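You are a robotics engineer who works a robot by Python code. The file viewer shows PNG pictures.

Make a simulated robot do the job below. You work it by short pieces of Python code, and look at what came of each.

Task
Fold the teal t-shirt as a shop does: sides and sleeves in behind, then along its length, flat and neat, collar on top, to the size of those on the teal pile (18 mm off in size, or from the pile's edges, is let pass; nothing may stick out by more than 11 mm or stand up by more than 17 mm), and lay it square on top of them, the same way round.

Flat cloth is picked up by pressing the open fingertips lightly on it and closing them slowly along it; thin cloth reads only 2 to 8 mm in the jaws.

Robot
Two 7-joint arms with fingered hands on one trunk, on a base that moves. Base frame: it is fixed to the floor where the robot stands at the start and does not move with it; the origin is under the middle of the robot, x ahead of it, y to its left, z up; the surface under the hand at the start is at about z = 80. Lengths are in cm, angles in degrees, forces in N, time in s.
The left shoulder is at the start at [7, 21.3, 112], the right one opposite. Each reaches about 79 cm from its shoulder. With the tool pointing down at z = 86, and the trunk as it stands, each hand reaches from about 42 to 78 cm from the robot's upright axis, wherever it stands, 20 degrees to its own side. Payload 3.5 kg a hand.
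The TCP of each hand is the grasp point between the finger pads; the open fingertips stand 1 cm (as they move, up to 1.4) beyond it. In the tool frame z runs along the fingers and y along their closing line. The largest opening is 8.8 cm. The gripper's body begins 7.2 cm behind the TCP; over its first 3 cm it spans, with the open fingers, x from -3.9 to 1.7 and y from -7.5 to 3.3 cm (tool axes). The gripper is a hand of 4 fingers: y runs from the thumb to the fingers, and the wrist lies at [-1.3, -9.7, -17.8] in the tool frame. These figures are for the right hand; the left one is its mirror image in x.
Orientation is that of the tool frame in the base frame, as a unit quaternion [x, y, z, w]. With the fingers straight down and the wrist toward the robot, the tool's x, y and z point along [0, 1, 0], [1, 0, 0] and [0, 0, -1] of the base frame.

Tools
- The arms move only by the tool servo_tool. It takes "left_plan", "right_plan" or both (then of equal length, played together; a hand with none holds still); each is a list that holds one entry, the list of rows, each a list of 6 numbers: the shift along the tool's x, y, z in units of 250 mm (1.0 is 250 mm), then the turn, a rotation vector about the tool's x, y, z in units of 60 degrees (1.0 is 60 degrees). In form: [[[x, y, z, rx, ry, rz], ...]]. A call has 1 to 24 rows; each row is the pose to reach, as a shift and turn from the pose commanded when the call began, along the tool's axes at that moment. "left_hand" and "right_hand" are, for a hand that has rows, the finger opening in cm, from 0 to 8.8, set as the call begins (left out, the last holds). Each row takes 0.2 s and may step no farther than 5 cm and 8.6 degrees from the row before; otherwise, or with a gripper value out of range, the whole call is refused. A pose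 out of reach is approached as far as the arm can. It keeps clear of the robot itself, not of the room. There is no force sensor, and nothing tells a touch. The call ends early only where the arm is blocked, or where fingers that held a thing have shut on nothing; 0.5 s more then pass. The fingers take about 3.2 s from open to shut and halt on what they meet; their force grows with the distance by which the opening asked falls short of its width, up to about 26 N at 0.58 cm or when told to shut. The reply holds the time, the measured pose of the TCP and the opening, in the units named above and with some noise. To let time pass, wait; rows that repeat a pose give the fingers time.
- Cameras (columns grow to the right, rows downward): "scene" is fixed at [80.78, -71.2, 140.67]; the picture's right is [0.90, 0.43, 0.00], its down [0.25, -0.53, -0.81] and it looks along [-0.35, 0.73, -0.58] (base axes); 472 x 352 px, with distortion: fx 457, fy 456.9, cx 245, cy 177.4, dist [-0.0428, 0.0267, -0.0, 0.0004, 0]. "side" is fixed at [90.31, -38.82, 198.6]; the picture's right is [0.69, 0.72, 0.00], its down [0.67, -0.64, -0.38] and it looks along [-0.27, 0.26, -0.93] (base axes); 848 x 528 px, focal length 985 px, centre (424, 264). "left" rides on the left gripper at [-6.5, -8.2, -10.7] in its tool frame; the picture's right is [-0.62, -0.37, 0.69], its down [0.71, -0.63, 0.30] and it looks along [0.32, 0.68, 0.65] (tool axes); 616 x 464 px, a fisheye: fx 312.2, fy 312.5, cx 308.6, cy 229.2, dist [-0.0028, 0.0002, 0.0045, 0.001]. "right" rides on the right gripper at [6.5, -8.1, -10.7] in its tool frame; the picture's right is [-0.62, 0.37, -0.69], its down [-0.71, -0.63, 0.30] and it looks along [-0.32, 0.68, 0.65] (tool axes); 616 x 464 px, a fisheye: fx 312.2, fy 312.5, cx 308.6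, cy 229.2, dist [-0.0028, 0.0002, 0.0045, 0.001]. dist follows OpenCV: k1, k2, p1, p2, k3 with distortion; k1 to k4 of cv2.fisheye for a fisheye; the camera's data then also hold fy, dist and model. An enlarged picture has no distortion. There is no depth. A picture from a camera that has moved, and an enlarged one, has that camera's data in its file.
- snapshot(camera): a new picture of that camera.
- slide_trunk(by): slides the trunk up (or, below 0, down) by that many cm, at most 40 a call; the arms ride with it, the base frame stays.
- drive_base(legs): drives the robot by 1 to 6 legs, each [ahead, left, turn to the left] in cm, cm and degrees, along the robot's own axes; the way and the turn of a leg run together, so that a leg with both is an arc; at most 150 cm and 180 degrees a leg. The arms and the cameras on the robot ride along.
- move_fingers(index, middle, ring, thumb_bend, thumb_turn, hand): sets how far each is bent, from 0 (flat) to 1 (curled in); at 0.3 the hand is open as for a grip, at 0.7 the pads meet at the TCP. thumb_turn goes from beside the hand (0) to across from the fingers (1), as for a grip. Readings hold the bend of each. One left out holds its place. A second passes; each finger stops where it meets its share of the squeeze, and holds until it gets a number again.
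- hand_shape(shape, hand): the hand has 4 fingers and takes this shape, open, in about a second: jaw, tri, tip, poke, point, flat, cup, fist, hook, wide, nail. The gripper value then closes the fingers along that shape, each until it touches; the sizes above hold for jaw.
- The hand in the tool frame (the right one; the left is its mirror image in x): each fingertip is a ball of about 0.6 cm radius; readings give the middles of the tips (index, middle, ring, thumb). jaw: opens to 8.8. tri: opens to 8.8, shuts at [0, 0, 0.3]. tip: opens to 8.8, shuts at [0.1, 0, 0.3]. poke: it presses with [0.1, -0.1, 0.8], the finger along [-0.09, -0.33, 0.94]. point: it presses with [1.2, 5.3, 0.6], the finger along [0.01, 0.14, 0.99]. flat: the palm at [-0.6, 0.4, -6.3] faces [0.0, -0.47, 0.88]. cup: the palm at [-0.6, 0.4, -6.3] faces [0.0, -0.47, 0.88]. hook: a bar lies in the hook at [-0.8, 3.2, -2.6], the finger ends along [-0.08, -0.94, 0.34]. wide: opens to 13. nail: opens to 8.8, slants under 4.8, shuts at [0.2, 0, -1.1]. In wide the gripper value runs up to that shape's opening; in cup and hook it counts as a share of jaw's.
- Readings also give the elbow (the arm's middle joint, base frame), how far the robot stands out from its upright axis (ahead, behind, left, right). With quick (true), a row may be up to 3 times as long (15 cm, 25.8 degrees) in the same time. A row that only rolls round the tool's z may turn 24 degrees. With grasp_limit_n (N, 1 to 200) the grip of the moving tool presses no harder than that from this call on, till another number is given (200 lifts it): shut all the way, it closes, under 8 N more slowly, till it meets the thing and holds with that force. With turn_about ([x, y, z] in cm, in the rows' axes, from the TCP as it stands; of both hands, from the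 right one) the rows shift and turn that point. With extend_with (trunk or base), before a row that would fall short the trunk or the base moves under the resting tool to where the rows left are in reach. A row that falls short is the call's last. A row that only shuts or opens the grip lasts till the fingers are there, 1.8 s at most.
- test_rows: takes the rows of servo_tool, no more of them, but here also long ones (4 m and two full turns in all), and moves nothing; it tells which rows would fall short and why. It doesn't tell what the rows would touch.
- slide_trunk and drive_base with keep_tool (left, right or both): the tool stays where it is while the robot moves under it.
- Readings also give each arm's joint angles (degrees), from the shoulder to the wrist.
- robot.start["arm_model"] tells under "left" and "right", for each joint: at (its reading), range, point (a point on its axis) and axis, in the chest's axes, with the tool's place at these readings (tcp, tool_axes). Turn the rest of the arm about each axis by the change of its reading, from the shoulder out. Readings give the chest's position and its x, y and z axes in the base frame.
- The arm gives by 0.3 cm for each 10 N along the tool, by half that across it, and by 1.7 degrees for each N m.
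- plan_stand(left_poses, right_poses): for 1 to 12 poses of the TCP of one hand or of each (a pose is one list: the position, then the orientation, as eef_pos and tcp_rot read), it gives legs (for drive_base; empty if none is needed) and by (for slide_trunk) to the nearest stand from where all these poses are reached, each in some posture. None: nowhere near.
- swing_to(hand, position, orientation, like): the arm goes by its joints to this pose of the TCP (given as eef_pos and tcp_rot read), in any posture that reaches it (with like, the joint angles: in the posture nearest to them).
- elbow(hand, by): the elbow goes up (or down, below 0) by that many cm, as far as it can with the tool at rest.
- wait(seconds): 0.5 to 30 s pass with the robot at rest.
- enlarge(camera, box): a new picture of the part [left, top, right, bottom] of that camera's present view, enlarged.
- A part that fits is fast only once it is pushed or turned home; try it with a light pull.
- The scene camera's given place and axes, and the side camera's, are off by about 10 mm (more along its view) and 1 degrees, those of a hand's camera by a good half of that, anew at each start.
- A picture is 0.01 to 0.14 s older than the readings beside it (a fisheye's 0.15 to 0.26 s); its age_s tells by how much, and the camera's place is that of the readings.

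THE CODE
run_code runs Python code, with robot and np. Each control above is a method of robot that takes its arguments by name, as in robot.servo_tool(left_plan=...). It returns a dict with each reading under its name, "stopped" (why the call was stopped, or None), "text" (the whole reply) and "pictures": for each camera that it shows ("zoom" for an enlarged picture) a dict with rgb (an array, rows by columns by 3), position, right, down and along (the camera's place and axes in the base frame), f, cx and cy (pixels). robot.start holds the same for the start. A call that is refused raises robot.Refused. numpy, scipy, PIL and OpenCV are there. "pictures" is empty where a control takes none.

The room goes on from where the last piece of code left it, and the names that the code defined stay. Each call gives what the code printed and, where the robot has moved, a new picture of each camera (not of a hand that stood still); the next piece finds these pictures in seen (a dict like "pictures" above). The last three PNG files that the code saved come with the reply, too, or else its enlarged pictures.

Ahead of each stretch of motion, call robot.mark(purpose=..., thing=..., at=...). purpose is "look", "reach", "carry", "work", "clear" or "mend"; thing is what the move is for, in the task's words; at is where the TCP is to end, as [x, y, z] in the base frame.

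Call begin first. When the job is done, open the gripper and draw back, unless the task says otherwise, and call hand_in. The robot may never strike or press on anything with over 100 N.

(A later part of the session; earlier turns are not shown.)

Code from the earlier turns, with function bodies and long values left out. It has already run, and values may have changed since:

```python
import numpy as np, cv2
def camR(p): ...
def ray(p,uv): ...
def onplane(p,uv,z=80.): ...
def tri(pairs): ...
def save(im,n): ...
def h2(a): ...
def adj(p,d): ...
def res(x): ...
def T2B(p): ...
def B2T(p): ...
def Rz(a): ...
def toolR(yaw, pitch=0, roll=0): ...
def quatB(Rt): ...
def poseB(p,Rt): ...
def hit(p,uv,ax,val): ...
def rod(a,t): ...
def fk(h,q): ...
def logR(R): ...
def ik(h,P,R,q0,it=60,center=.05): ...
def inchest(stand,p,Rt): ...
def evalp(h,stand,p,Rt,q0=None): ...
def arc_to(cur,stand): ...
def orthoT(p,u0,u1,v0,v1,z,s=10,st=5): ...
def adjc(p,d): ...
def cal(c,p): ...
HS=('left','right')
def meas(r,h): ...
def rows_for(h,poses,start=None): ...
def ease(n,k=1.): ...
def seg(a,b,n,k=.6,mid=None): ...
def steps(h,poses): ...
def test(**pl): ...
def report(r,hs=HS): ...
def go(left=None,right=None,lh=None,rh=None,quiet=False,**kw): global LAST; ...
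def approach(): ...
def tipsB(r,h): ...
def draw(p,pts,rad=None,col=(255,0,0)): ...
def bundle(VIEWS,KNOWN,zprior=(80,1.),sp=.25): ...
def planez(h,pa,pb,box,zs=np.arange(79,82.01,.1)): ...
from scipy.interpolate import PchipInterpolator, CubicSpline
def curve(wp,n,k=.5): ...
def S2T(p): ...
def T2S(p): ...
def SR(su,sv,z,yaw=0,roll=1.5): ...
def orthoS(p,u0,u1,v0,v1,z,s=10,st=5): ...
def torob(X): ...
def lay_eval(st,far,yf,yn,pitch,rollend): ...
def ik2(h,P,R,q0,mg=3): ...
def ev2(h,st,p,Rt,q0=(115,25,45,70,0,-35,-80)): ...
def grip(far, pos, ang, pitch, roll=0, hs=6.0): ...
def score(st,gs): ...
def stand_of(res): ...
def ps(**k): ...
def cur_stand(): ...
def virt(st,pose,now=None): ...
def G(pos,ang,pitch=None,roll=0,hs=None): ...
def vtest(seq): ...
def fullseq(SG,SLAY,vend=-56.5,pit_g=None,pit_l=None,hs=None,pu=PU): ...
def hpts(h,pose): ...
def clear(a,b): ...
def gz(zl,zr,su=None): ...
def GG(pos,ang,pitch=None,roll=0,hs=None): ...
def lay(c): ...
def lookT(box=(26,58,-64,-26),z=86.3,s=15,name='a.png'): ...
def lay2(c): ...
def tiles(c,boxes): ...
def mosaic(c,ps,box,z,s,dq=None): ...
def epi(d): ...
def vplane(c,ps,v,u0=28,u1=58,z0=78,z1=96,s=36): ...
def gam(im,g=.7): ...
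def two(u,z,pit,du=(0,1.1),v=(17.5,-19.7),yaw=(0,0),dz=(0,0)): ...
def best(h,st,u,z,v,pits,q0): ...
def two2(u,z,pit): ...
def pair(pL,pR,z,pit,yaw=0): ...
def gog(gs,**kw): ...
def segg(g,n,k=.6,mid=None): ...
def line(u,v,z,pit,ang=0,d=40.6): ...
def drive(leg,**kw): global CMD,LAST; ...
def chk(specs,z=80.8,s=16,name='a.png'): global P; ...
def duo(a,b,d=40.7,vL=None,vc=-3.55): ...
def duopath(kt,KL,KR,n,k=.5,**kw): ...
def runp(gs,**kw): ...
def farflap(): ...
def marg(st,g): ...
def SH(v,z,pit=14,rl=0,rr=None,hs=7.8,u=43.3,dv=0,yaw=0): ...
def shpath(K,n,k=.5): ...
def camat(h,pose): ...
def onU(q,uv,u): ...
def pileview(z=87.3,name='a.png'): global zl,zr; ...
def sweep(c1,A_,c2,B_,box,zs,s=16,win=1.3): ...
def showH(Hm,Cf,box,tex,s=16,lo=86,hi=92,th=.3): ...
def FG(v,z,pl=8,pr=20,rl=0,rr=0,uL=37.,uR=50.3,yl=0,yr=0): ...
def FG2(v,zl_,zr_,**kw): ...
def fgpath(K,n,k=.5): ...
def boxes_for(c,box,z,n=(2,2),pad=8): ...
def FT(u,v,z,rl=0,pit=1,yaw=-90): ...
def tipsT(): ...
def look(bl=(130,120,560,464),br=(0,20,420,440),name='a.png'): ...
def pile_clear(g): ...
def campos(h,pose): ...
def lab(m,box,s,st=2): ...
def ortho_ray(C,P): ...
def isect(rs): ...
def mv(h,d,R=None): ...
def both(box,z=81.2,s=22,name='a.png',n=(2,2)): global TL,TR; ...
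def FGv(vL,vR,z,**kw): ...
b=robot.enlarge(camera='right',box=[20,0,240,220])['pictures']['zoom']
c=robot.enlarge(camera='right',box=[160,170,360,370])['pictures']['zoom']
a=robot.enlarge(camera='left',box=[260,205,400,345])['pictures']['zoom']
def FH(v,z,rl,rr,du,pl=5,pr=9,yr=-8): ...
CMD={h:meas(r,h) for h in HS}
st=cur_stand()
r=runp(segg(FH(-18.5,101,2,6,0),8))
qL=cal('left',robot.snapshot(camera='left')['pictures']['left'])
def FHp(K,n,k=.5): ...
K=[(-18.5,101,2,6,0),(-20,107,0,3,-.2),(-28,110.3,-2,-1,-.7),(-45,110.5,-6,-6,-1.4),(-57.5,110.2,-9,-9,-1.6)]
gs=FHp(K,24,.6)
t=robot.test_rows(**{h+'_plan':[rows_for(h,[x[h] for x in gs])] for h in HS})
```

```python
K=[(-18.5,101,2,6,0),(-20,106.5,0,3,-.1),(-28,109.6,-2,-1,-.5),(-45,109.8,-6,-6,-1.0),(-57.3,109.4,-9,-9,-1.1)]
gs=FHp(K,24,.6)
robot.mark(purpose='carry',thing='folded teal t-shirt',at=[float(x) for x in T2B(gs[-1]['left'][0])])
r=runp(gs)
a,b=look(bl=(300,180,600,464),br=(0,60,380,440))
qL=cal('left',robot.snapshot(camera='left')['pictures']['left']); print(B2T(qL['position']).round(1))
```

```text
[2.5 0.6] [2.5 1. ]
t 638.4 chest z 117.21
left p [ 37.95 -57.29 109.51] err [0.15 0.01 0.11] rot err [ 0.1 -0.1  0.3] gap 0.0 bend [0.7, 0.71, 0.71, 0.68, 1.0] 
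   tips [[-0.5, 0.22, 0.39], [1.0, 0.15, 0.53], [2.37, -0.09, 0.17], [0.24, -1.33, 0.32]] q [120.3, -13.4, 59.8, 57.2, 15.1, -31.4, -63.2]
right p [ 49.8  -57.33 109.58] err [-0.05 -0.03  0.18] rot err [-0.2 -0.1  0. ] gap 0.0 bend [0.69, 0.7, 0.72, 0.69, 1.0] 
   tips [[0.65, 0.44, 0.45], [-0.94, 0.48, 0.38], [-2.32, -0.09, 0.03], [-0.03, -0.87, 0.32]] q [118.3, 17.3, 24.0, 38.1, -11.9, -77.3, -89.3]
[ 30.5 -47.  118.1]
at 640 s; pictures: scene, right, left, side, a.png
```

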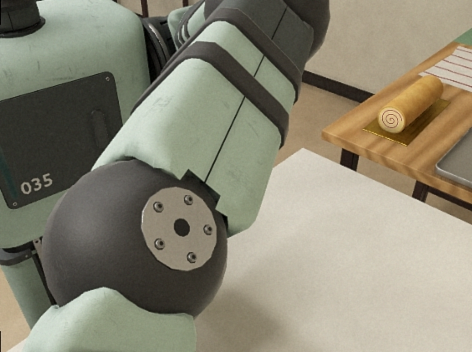

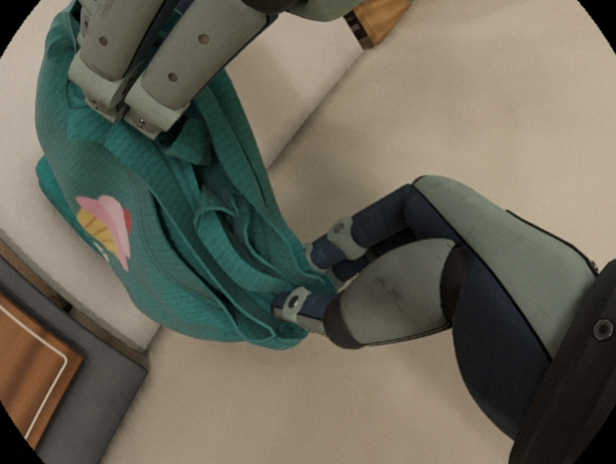

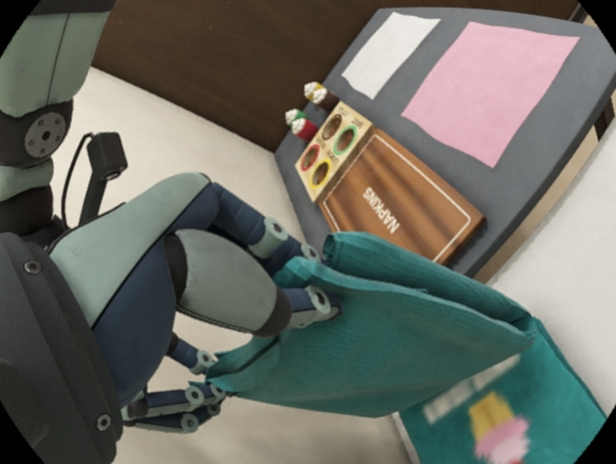

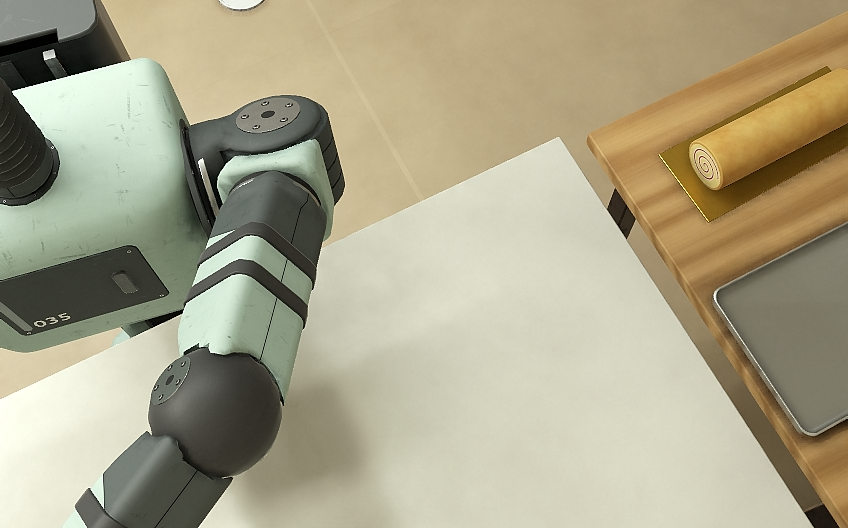

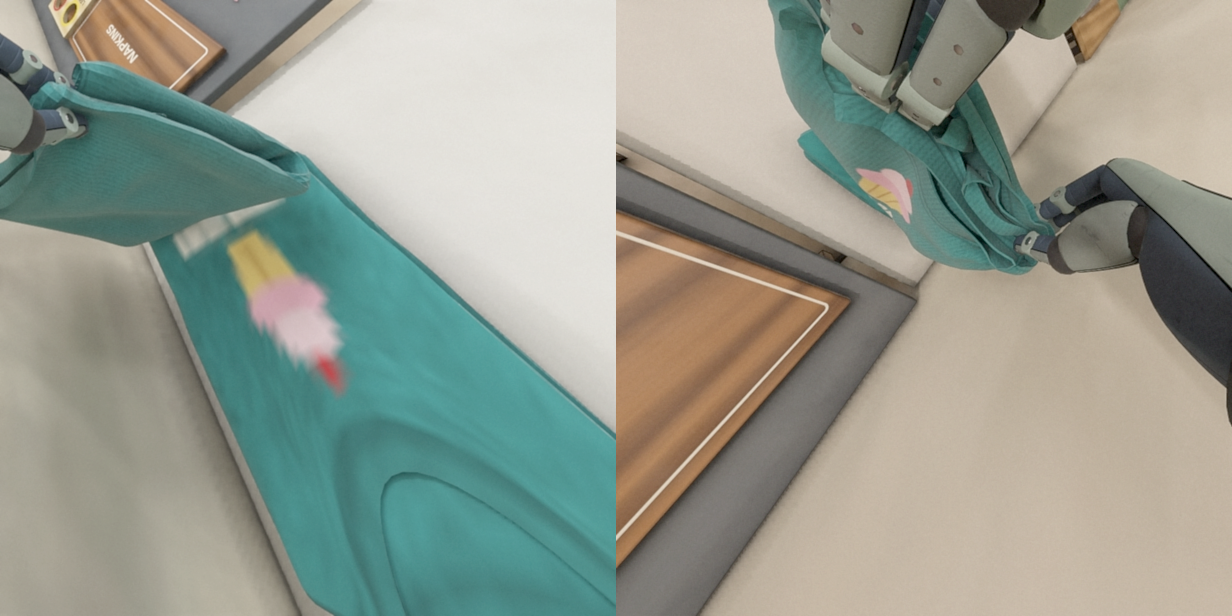

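```python
for uv in [(535,335),(528,346),(520,316),(380,416)]:
    print(uv,[B2T(onplane(qL,np.array([uv],float),z))[0].round(1).tolist() for z in (88.3,89.3,90.3)])
bx=(29,57,-63,-33); TLp=tiles('left',boxes_for('left',bx,85.3,(2,2))); m1,_=mosaic('left',TLp,bx,85.3,20); m2,_=mosaic('left',TLp,bx,88.8,20)
save(np.hstack([lab(m1,bx,20),lab(m2,bx,20)]),'a.png')
b=robot.enlarge(camera='right',box=[20,20,340,380])['pictures']['zoom']; save(gam(b['rgb'],.5),'b.png')
```

```text
(535, 335) [[34.4, -53.7, 88.3], [34.3, -53.5, 89.3], [34.2, -53.3, 90.3]]
(528, 346) [[35.5, -53.4, 88.3], [35.4, -53.2, 89.3], [35.2, -52.9, 90.3]]
(520, 316) [[34.5, -56.2, 88.3], [34.3, -55.8, 89.3], [34.2, -55.5, 90.3]]
(380, 416) [[54.0, -56.9, 88.3], [53.2, -56.6, 89.3], [52.4, -56.3, 90.3]]
at 640 s; pictures: a.png, b.png
```

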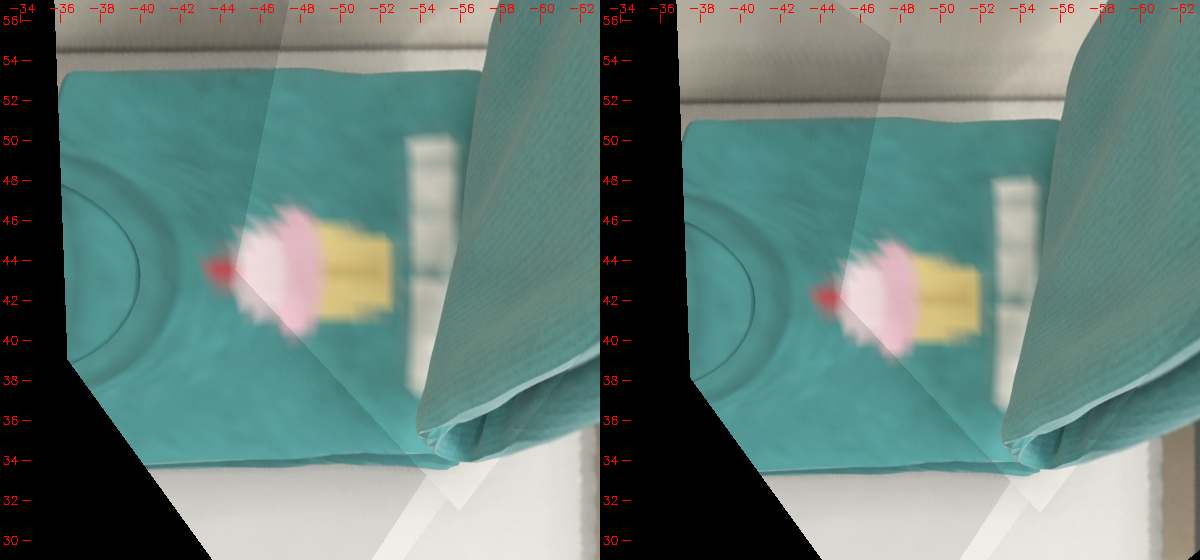

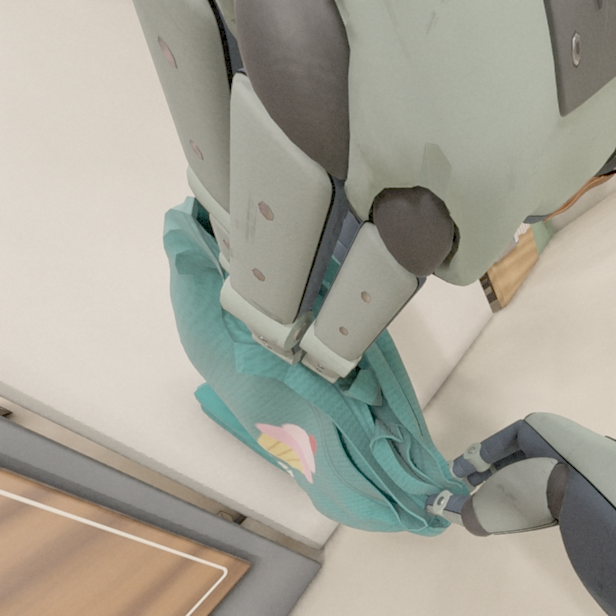

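```python
def FH2(vL,vR,z,rl,rr,du,yr=-8):
    g=FH(vL,z,rl,rr,du,yr=yr); g['right'][0][1]=vR; return g
g=FH2(-59.5,-58.0,108.6,-19,-13,-1.1,yr=-4); print(marg(st,g),clear(g['left'],g['right']))
r=runp(segg(g,7)+[g])
bx=(29,57,-65,-43); TLp=tiles('left',boxes_for('left',bx,86.5,(2,2))); m1,_=mosaic('left',TLp,bx,85.3,24); m2,_=mosaic('left',TLp,bx,88,24)
save(np.hstack([lab(m1,bx,24),lab(m2,bx,24)]),'a.png')
```

```text
[np.float64(13.00524095232707), np.float64(19.947722177946176)] 2.9964281975215656
[0.4 1.9] [0.2 1.2]
t 641.5 chest z 117.25
left p [ 37.94 -59.64 108.61] err [ 0.14 -0.14  0.01] rot err [0.2 0.1 0.2] gap 0.0 bend [0.7, 0.7, 0.72, 0.68, 1.0] 
   tips [[-0.5, 0.22, 0.39], [0.99, 0.18, 0.51], [2.37, -0.09, 0.17], [0.24, -1.33, 0.32]] q [114.7, -10.8, 62.0, 60.6, 8.1, -21.7, -64.8]
right p [ 49.75 -58.03 108.73] err [-0.1  -0.03  0.13] rot err [ 0.3 -0.2 -0.2] gap 0.0 bend [0.69, 0.7, 0.72, 0.69, 1.0] 
   tips [[0.65, 0.44, 0.45], [-0.97, 0.37, 0.41], [-2.32, -0.09, 0.03], [-0.09, -0.97, 0.34]] q [117.3, 14.9, 22.1, 35.7, -7.2, -79.6, -96.7]
at 642 s; pictures: scene, right, left, side, a.png
```

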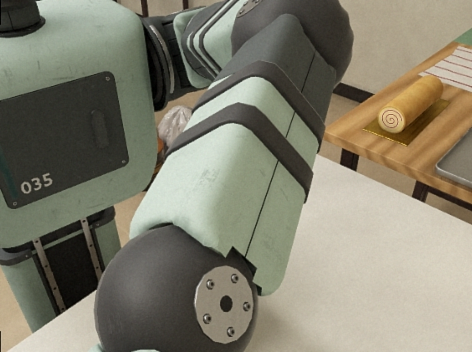

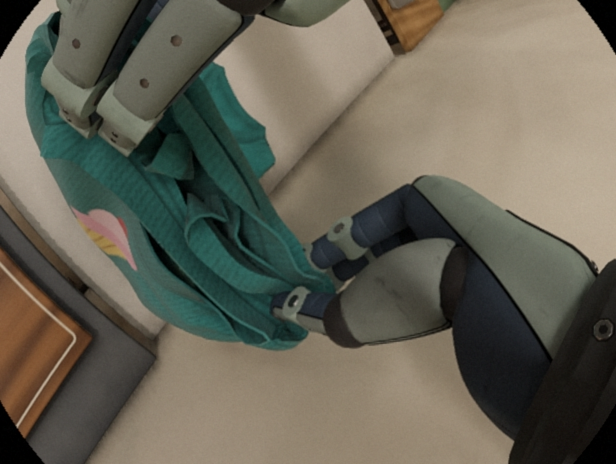

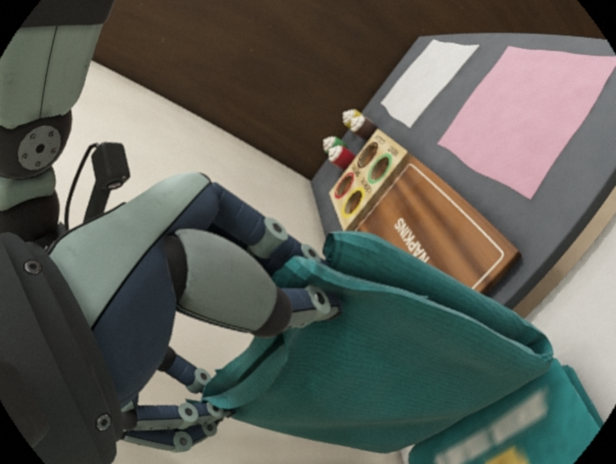

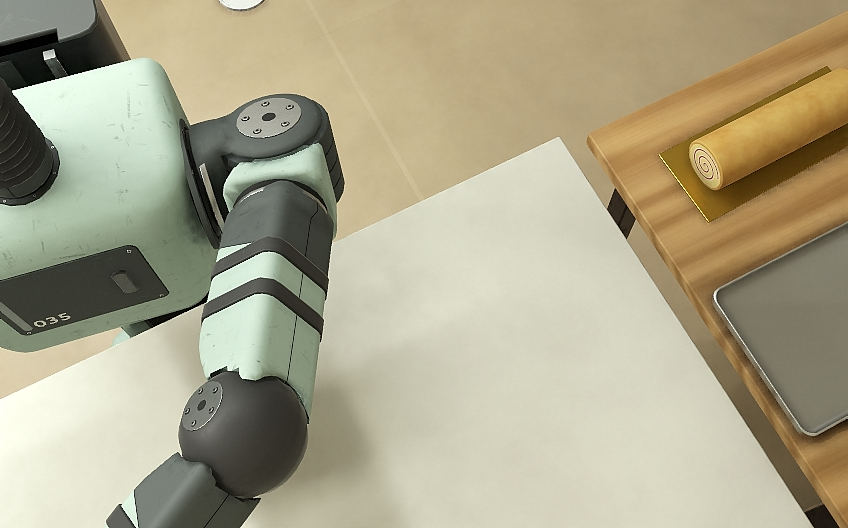

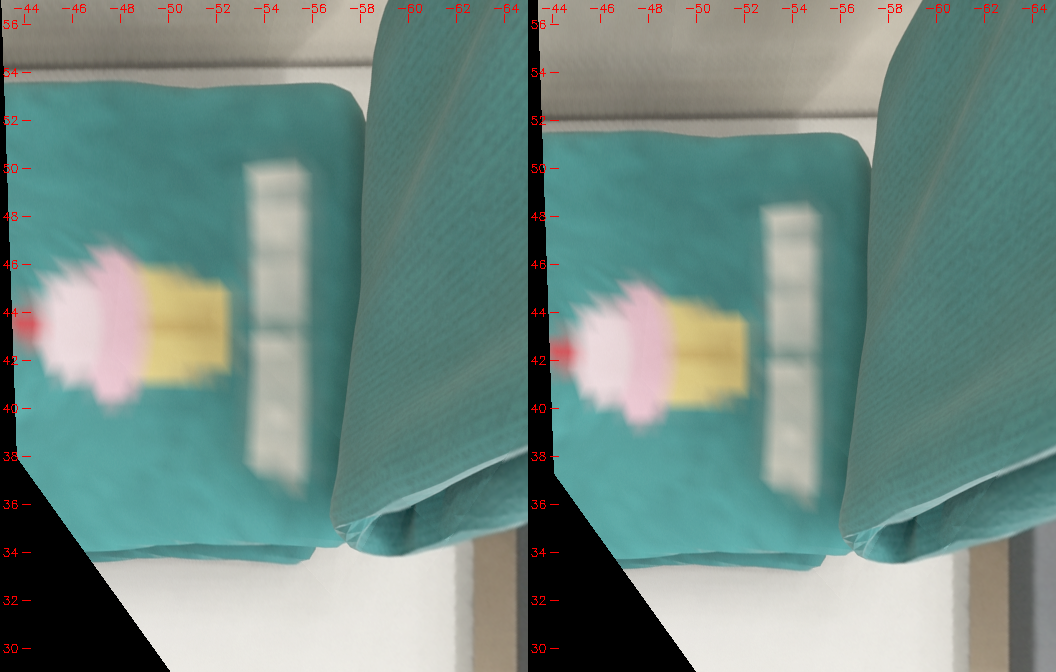

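```python
print(CMD)
for c in ('scene','side','left','right'):
    r=robot.snapshot(camera=c)
    p=r['pictures'][c]
    from PIL import Image
    Image.fromarray(p['rgb']).save(f'/tmp/s_{c}.png')
```

```text
{'left': (array([ 37.8, -59.5, 108.6]), array([[ 0.9961947 , -0.00243353,  0.08712176],
       [ 0.02837513, -0.93609413, -0.35060325],
       [ 0.08240737,  0.35174119, -0.93246295]])), 'right': (array([ 49.85, -58.  , 108.6 ]), array([[-0.98528238,  0.06450289,  0.15829721],
       [ 0.03286424,  0.98027503, -0.19488663],
       [-0.16774555, -0.18681605, -0.96796756]]))}
at 642 s; pictures: s_side.png, s_left.png, s_right.png
```

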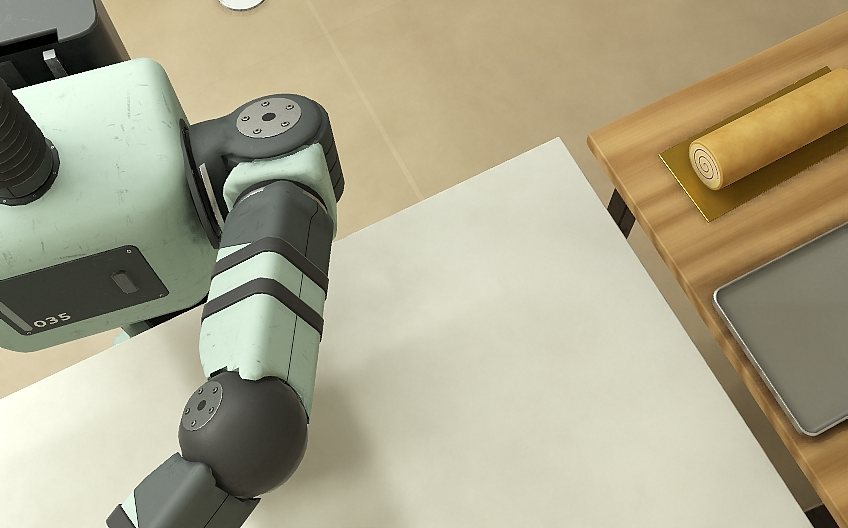

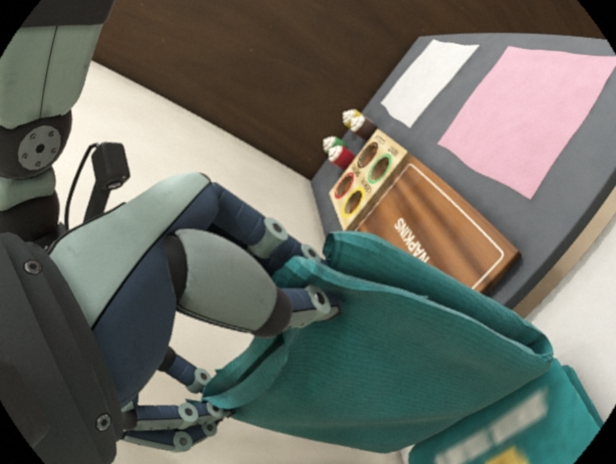

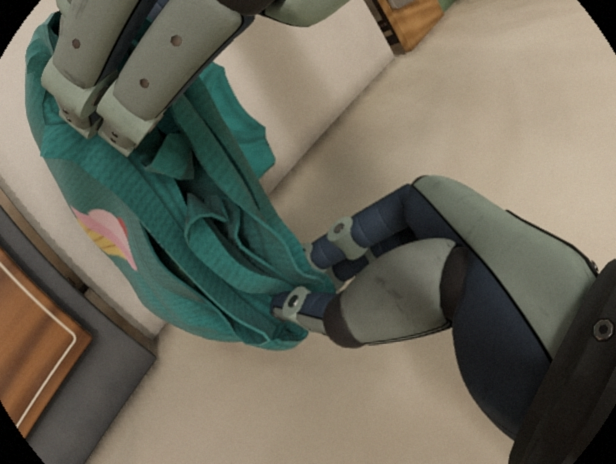

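```python
a,b=look(bl=(330,200,616,464),br=(0,0,380,380),name='a.png')
p=robot.snapshot(camera='scene')['pictures']['scene']; save(gam(p['rgb']),'b.png')
```

```text
at 642 s; pictures: a.png, b.png
```

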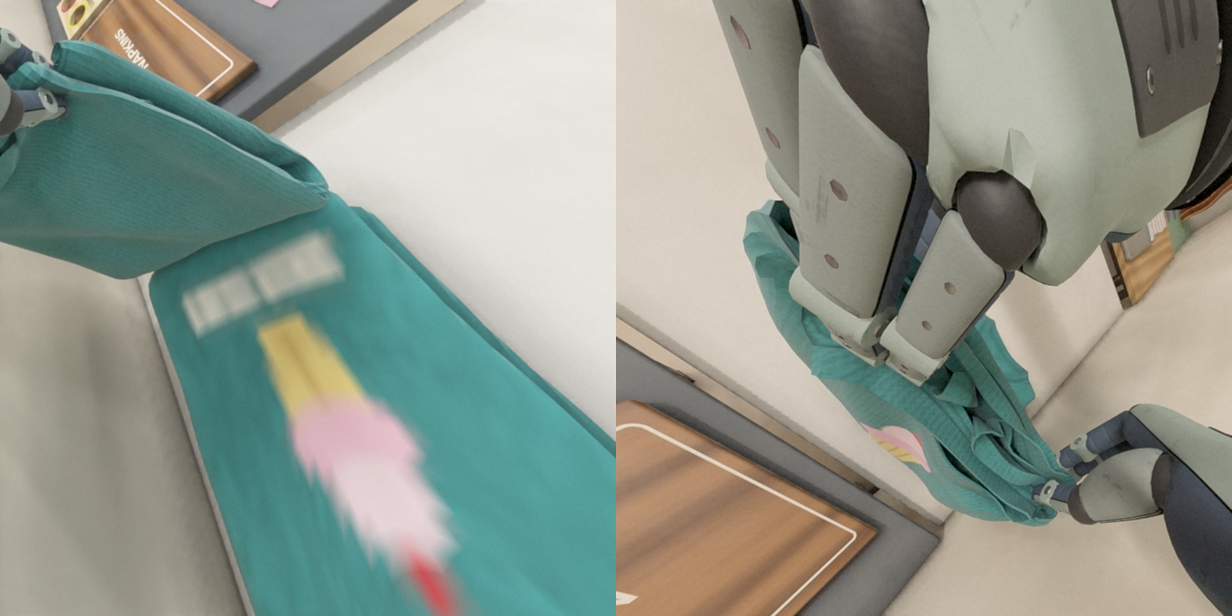

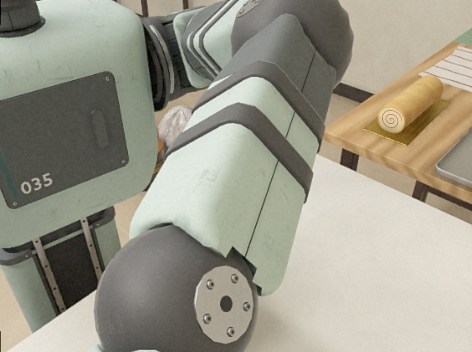

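```python
g=FH2(-60.2,-58.4,106.4,-19,-13,-1.1,-4)
robot.mark(purpose='carry',thing='folded teal t-shirt onto the teal pile',at=[float(x) for x in T2B(g['left'][0])])
r=runp(segg(g,4,.5))
a,b=look(bl=(330,180,616,464),br=(0,0,380,380),name='a.png')
```

```text
[0.7 0. ] [0.7 0. ]
t 643.1 chest z 117.25
left p [ 37.94 -60.23 106.43] err [ 0.14 -0.03  0.03] rot err [0.2 0.1 0.2] gap 0.0 bend [0.7, 0.7, 0.72, 0.68, 1.0] 
   tips [[-0.5, 0.22, 0.39], [0.99, 0.18, 0.51], [2.37, -0.09, 0.17], [0.24, -1.33, 0.32]] q [112.2, -12.3, 60.7, 59.3, 6.9, -20.4, -65.5]
right p [ 49.78 -58.54 106.51] err [-0.07 -0.14  0.11] rot err [ 0.3 -0.2 -0.3] gap 0.0 bend [0.68, 0.7, 0.72, 0.7, 1.0] 
   tips [[0.65, 0.44, 0.45], [-0.97, 0.37, 0.41], [-2.32, -0.09, 0.03], [-0.12, -0.88, 0.35]] q [115.9, 15.7, 21.3, 37.4, -8.2, -77.0, -97.3]
at 643 s; pictures: scene, right, left, side, a.png
```

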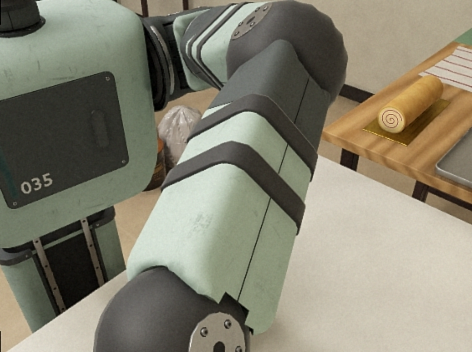

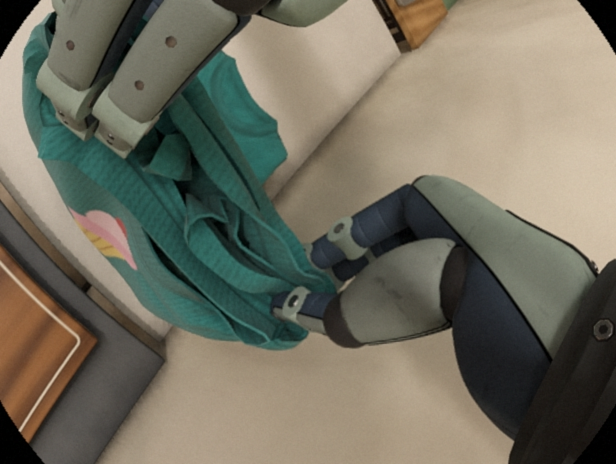

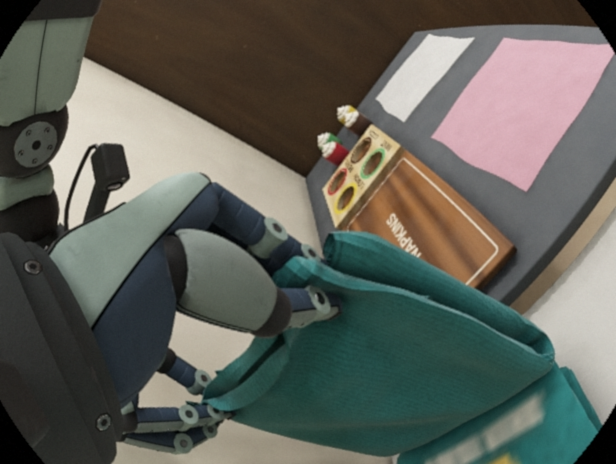

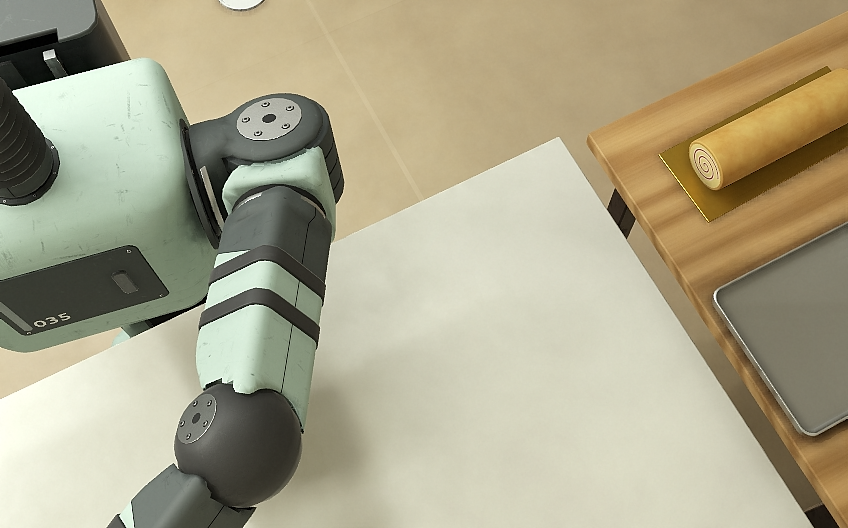

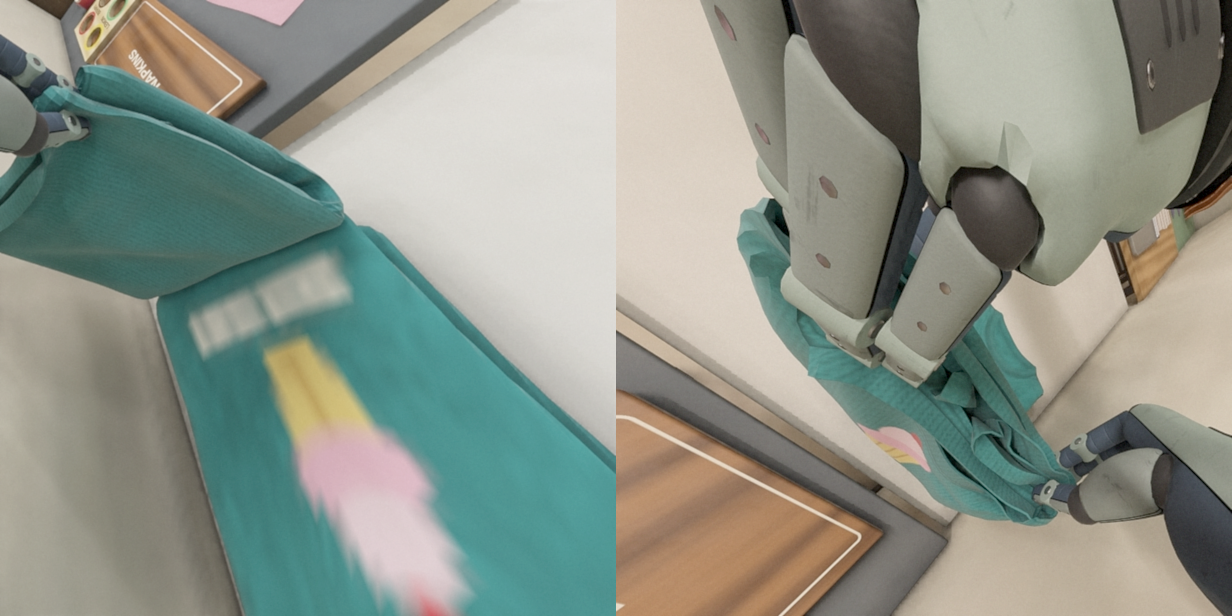

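```python
a=robot.enlarge(camera='left',box=[470,300,616,410])['pictures']['zoom']
b=robot.enlarge(camera='left',box=[350,380,496,464])['pictures']['zoom']
save(gam(a['rgb']),'a.png'); save(gam(b['rgb']),'b.png')
print(a['rgb'].shape,b['rgb'].shape, B2T(np.array(a['position'])))
```

```text
(616, 616, 3) (616, 616, 3) [ 30.5075302 -49.0207242 113.06     ]
at 643 s; pictures: a.png, b.png
```

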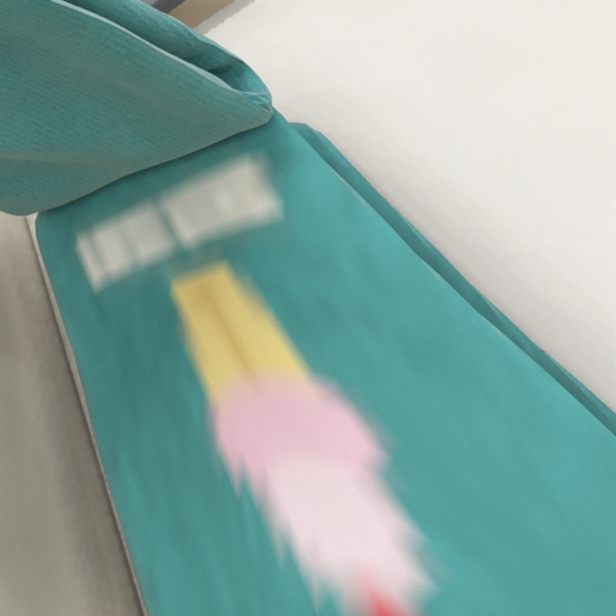

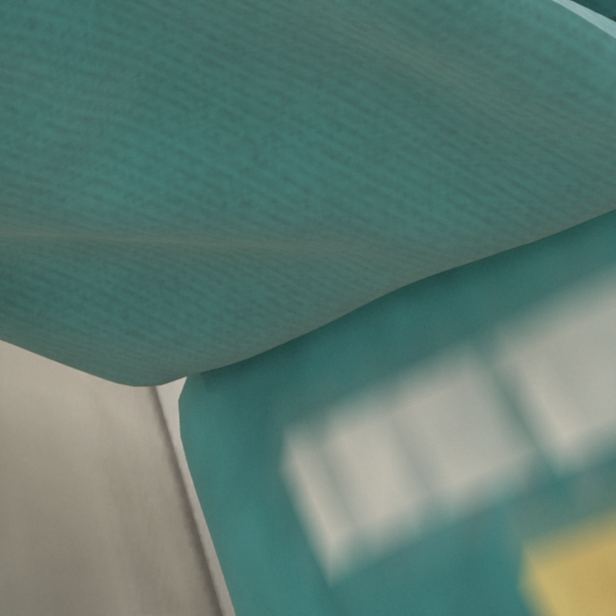

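```python
ca,cb=cal('left',a),cal('left',b)
for nm,p,uv in [('pk near corner',ca,(272,108)),('pk near low',ca,(262,125)),('pk mid',ca,(150,168)),('pile near top edge',ca,(330,170)),('pile near edge2',ca,(450,285)),('pile lower corner',ca,(305,124)),('pk far corner',cb,(145,385)),('pk far',cb,(210,371)),('pile far corner',cb,(181,400)),('pile far edge',cb,(220,570))]:
    print(nm,[B2T(onplane(p,[uv],z)[0])[:2].round(1).tolist() for z in (85.3,86.5,87.5,88.5)])
```

```text
pk near corner [[34.2, -57.0], [34.1, -56.6], [34.0, -56.3], [33.8, -56.0]]
pk near low [[35.3, -56.5], [35.1, -56.2], [34.9, -55.9], [34.7, -55.6]]
pk mid [[42.4, -57.1], [41.9, -56.8], [41.5, -56.5], [41.0, -56.2]]
pile near top edge [[34.4, -54.0], [34.2, -53.8], [34.1, -53.6], [34.0, -53.4]]
pile near edge2 [[34.3, -50.2], [34.1, -50.1], [34.0, -50.1], [33.8, -50.0]]
pile lower corner [[33.7, -55.8], [33.5, -55.5], [33.4, -55.3], [33.3, -55.0]]
pk far corner [[54.3, -58.3], [53.3, -57.9], [52.4, -57.5], [51.6, -57.2]]
pk far [[51.6, -57.8], [50.7, -57.4], [49.9, -57.1], [49.2, -56.7]]
pile far corner [[53.1, -57.5], [52.1, -57.1], [51.3, -56.8], [50.5, -56.5]]
pile far edge [[53.5, -54.0], [52.5, -53.8], [51.7, -53.6], [50.9, -53.4]]
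at 643 s; pictures: none, as the robot has not moved
```

```python
g1=FH2(-61.3,-58.9,106.7,-19,-13,-1.05,-4)
g2=FH2(-61.4,-59.0,105.2,-19,-13,-1.05,-4)
robot.mark(purpose='carry',thing='folded teal t-shirt onto the teal pile',at=[float(x) for x in T2B(g2['left'][0])])
gs=segg(g1,3,.5)
gs+= [FH2(-61.4,-59.0,z,-19,-13,-1.05,-4) for z in (106.4,105.8,105.2)]
r=runp(gs)
a=robot.enlarge(camera='left',box=[470,280,616,400])['pictures']['zoom']
b=robot.enlarge(camera='left',box=[350,380,496,464])['pictures']['zoom']
save(np.hstack([gam(a['rgb']),gam(b['rgb'])]),'a.png')
```

```text
[0.6 0. ] [0.6 0. ]
t 645.0 chest z 117.26
left p [ 38.01 -61.54 105.23] err [ 0.16 -0.14  0.03] rot err [0.2 0.1 0.2] gap 0.0 bend [0.7, 0.7, 0.72, 0.68, 1.0] 
   tips [[-0.5, 0.22, 0.39], [0.99, 0.18, 0.51], [2.37, -0.09, 0.17], [0.24, -1.33, 0.32]] q [109.9, -15.4, 59.7, 54.6, 6.4, -21.3, -65.6]
right p [ 49.84 -59.11 105.3 ] err [-0.06 -0.11  0.1 ] rot err [ 0.3 -0.1 -0.3] gap 0.0 bend [0.69, 0.7, 0.72, 0.7, 1.0] 
   tips [[0.65, 0.44, 0.45], [-0.97, 0.37, 0.41], [-2.32, -0.09, 0.03], [-0.12, -0.88, 0.35]] q [114.5, 16.1, 21.0, 36.9, -8.9, -76.4, -97.9]
at 646 s; pictures: scene, right, left, side, a.png
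```

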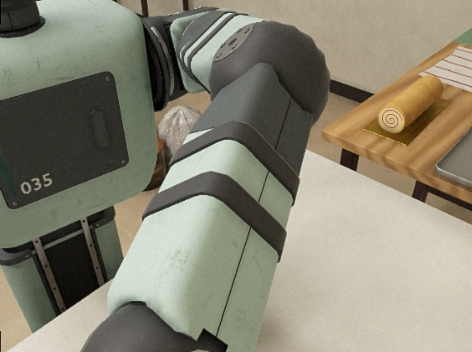

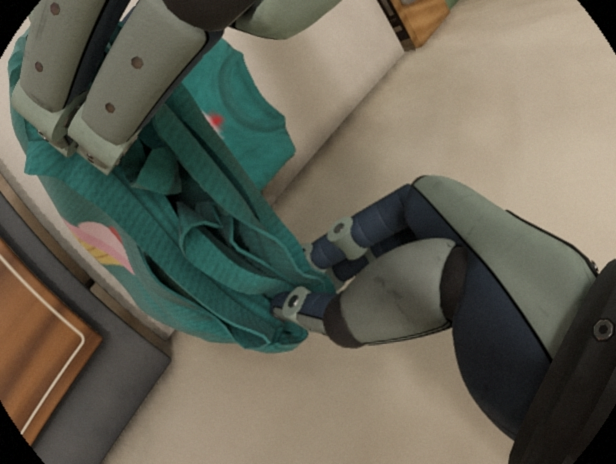

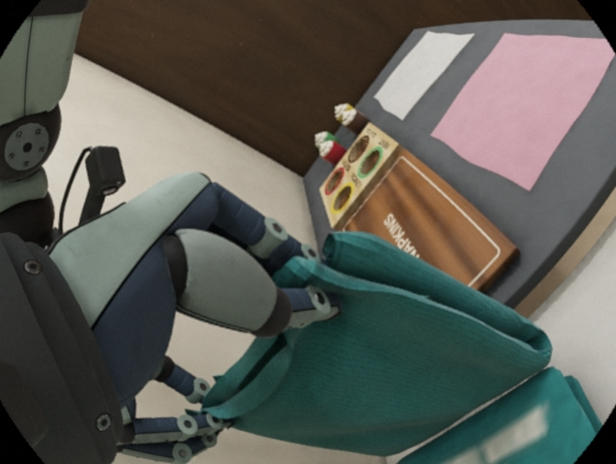

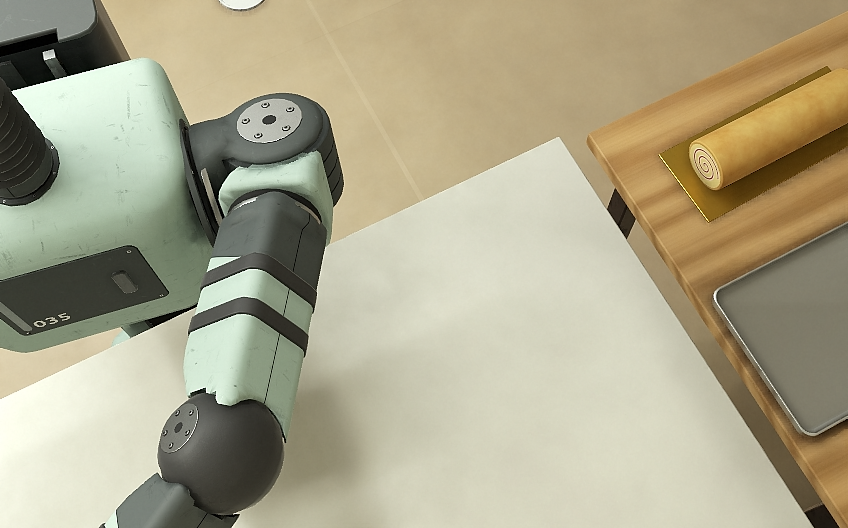

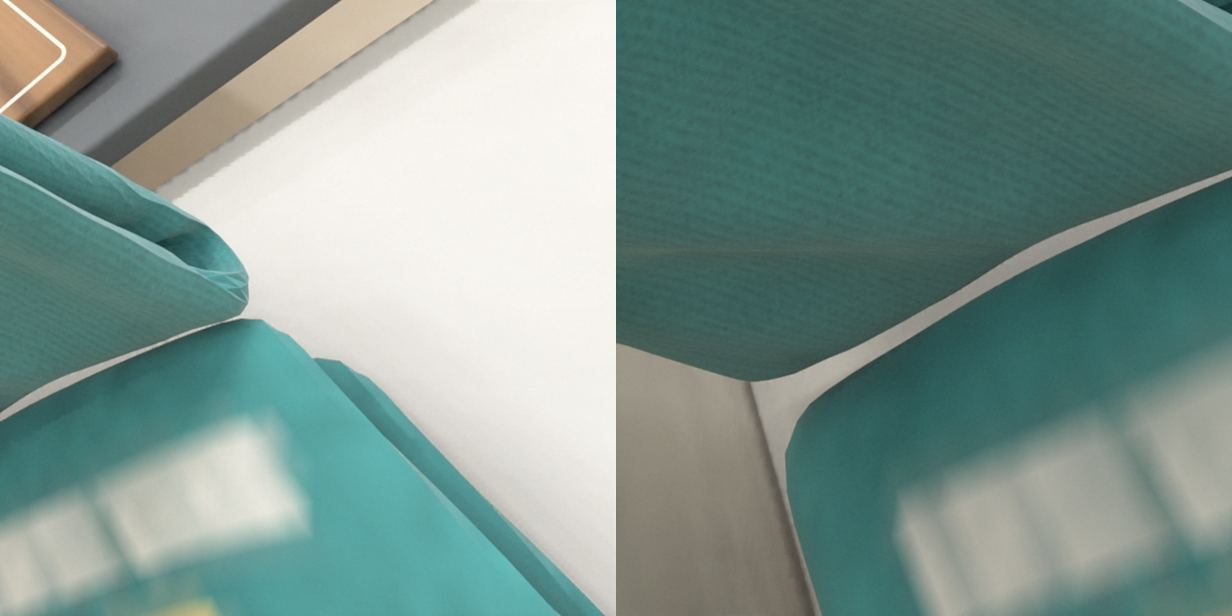

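```python
ca,cb=cal('left',a),cal('left',b)
print(B2T(np.array(ca['position'])))
for nm,p,uv in [('pk near corner',ca,(248,290)),('pk near low',ca,(238,316)),('pk near -v face',ca,(215,232)),('pk mid',ca,(50,385)),('pile near corner',ca,(260,320)),('pile fold edge',ca,(150,350)),('pile fold edge',ca,(50,392)),('pile lower corner',ca,(335,360)),('pile near edge',ca,(450,500)),('pk far corner',cb,(135,380)),('pk far',cb,(260,337)),('pile far corner',cb,(195,402)),('pile fold edge',cb,(330,318)),('pile fold edge',cb,(520,220)),('pile far edge',cb,(185,560))]:
    print(nm,[B2T(onplane(p,[uv],z)[0])[:2].round(1).tolist() for z in (84.5,85.3,86.5,87.5)])
```

```text
[ 30.53884866 -49.81824024 111.97741218]
pk near corner [[34.1, -58.7], [34.0, -58.5], [33.8, -58.1], [33.7, -57.8]]
pk near low [[35.0, -58.2], [34.9, -58.0], [34.7, -57.6], [34.5, -57.3]]
pk near -v face [[33.4, -60.7], [33.3, -60.4], [33.2, -59.9], [33.1, -59.5]]
pk mid [[42.7, -59.1], [42.4, -58.8], [41.9, -58.4], [41.4, -58.1]]
pile near corner [[34.5, -57.9], [34.4, -57.6], [34.3, -57.3], [34.1, -57.0]]
pile fold edge [[38.3, -58.5], [38.1, -58.3], [37.8, -57.9], [37.5, -57.6]]
pile fold edge [[42.9, -58.9], [42.5, -58.6], [42.0, -58.2], [41.6, -57.9]]
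pile lower corner [[33.8, -56.2], [33.7, -56.0], [33.5, -55.8], [33.4, -55.5]]
pile near edge [[34.3, -53.0], [34.2, -52.9], [34.0, -52.8], [33.9, -52.7]]
pk far corner [[54.4, -59.7], [53.7, -59.4], [52.7, -59.0], [51.8, -58.6]]
pk far [[49.2, -59.1], [48.6, -58.9], [47.8, -58.4], [47.2, -58.1]]
pile far corner [[52.3, -58.5], [51.7, -58.3], [50.7, -57.9], [49.9, -57.6]]
pile fold edge [[46.7, -58.8], [46.3, -58.5], [45.5, -58.1], [45.0, -57.8]]
pile fold edge [[40.5, -58.7], [40.2, -58.4], [39.8, -58.0], [39.4, -57.7]]
pile far edge [[54.4, -55.7], [53.7, -55.5], [52.7, -55.3], [51.8, -55.0]]
at 646 s; pictures: none, as the robot has not moved
```

```python
def FH3(K,n,k=.5):
    K=np.array(K,float); m=np.c_[(K[:,0]+K[:,1])/2,K[:,2]]; s=np.r_[0,np.cumsum(np.linalg.norm(np.diff(m,axis=0),axis=1))]; f=PchipInterpolator(s/s[-1],K)
    return [FH2(*f(t)) for t in np.minimum(ease(n,k),1)]
K=[(-61.4,-59.0,105.2,-19,-13,-1.05,-4),(-60.2,-58.0,104.3,-19,-13,-1.05,-4),(-58.2,-56.5,103.3,-19,-14,-1.05,-4),(-55.6,-54.4,102.2,-19,-15,-1.05,-4),(-52.6,-52.0,100.6,-20,-16,-1.05,-4),(-49.8,-49.6,98.8,-20,-17,-1.05,-4)]
gs=FH3(K,12,.5)
print([round(clear(g['left'],g['right']),1) for g in gs], pile_clear(gs[-1]))
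robot.mark(purpose='carry',thing='folded teal t-shirt onto the teal pile',at=[float(x) for x in T2B(gs[-1]['left'][0])])
r=runp(gs)
a,b=look(bl=(280,150,616,464),br=(0,0,400,400),name='a.png')
```

```text
[2.4, 2.5, 2.6, 2.8, 2.9, 3.1, 3.3, 3.5, 3.6, 3.7, 3.7, 3.7] [(10.4, 11, 'wall', 14.7), (10.7, 10, 'wall', 4.1)]
[1.4 0.5] [1.2 0.7]
t 649.1 chest z 117.28
left p [ 37.96 -49.73  98.87] err [0.11 0.07 0.07] rot err [0.5 0.1 0.3] gap 0.0 bend [0.7, 0.7, 0.72, 0.68, 1.0] 
   tips [[-0.5, 0.22, 0.39], [0.99, 0.18, 0.51], [2.28, -0.06, 0.16], [0.24, -1.33, 0.32]] q [108.9, 7.0, 55.4, 85.8, 0.1, -7.6, -75.7]
right p [ 49.91 -49.68  98.91] err [ 0.01 -0.08  0.11] rot err [0.  0.  0.1] gap 0.0 bend [0.69, 0.7, 0.72, 0.7, 1.0] 
   tips [[0.65, 0.44, 0.45], [-0.97, 0.37, 0.41], [-2.32, -0.09, 0.03], [-0.14, -1.04, 0.3]] q [117.2, 7.0, 17.9, 54.7, -7.5, -57.0, -93.3]
at 649 s; pictures: scene, right, left, side, a.png
```

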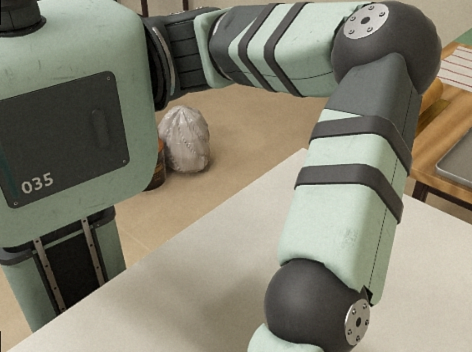

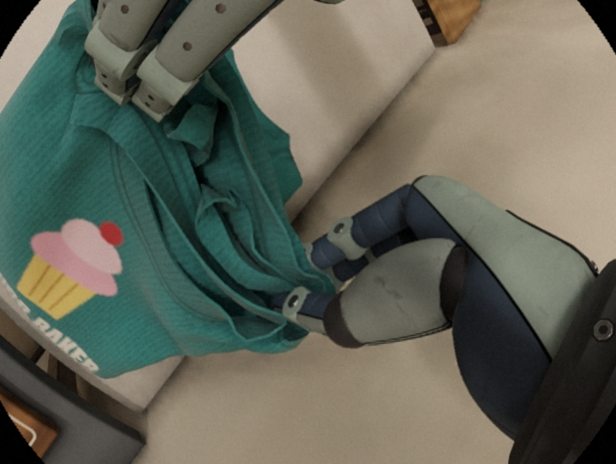

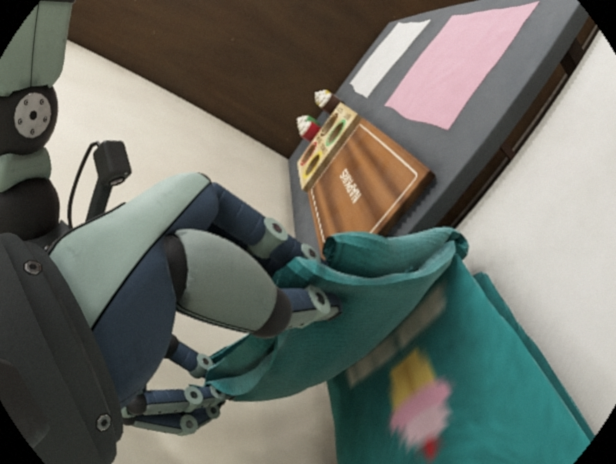

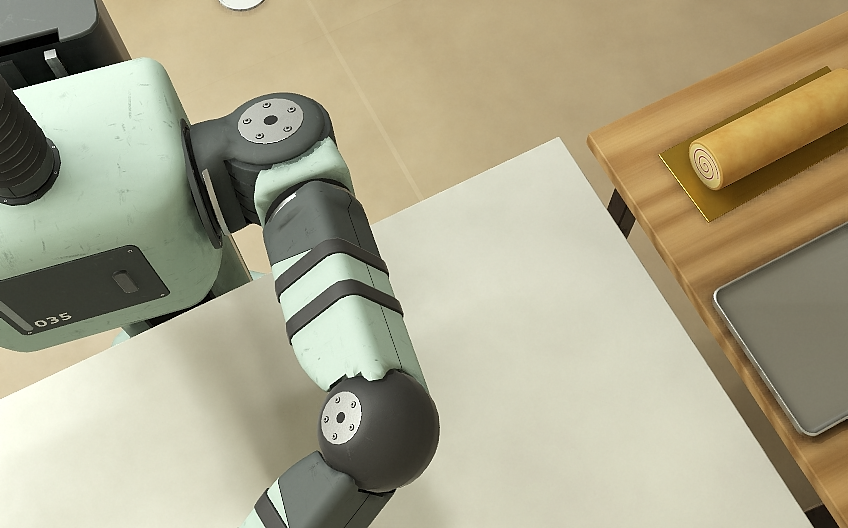

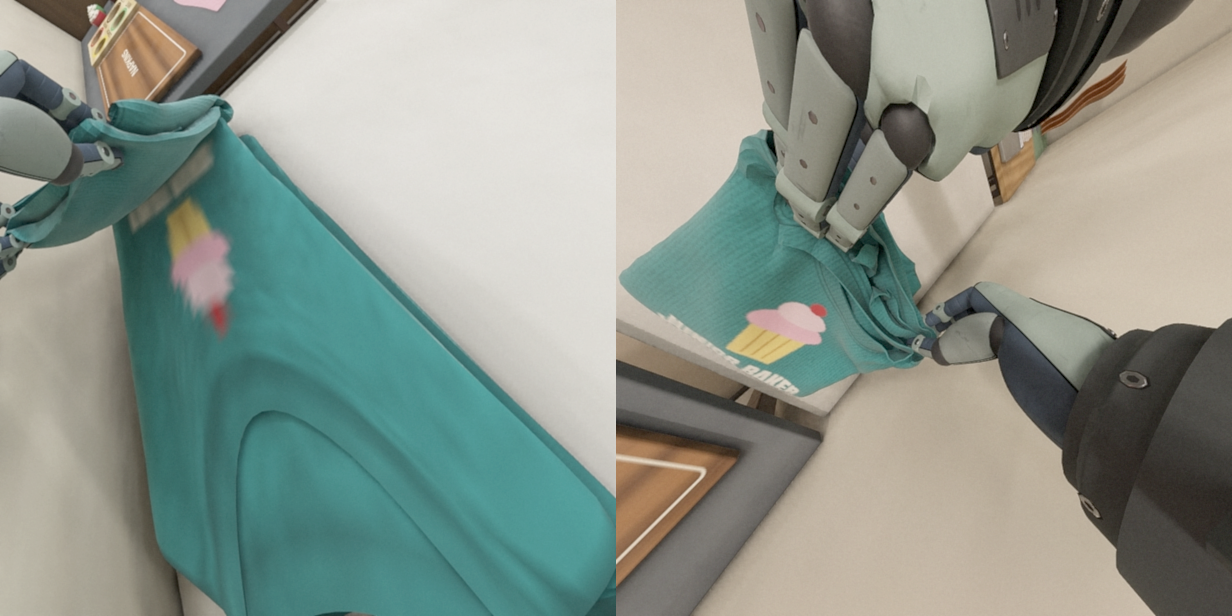

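```python
a=robot.enlarge(camera='left',box=[400,190,520,310])['pictures']['zoom']
b=robot.enlarge(camera='right',box=[0,130,290,420])['pictures']['zoom']
save(np.hstack([gam(a['rgb']),gam(b['rgb'])]),'a.png')
bx=(30,57,-65,-44)
TR=tiles('right',boxes_for('right',bx,88.3,(2,2))); mR,_=mosaic('right',TR,bx,88.3,26)
save(lab(mR,bx,26),'b.png')
print(B2T(np.array(cal('left',a)['position'])),B2T(np.array(cal('right',b)['position'])))
```

```text
[ 30.487217   -37.99190162 105.46184686] [ 41.45984119 -54.27494556 109.83841448]
at 649 s; pictures: a.png, b.png
```

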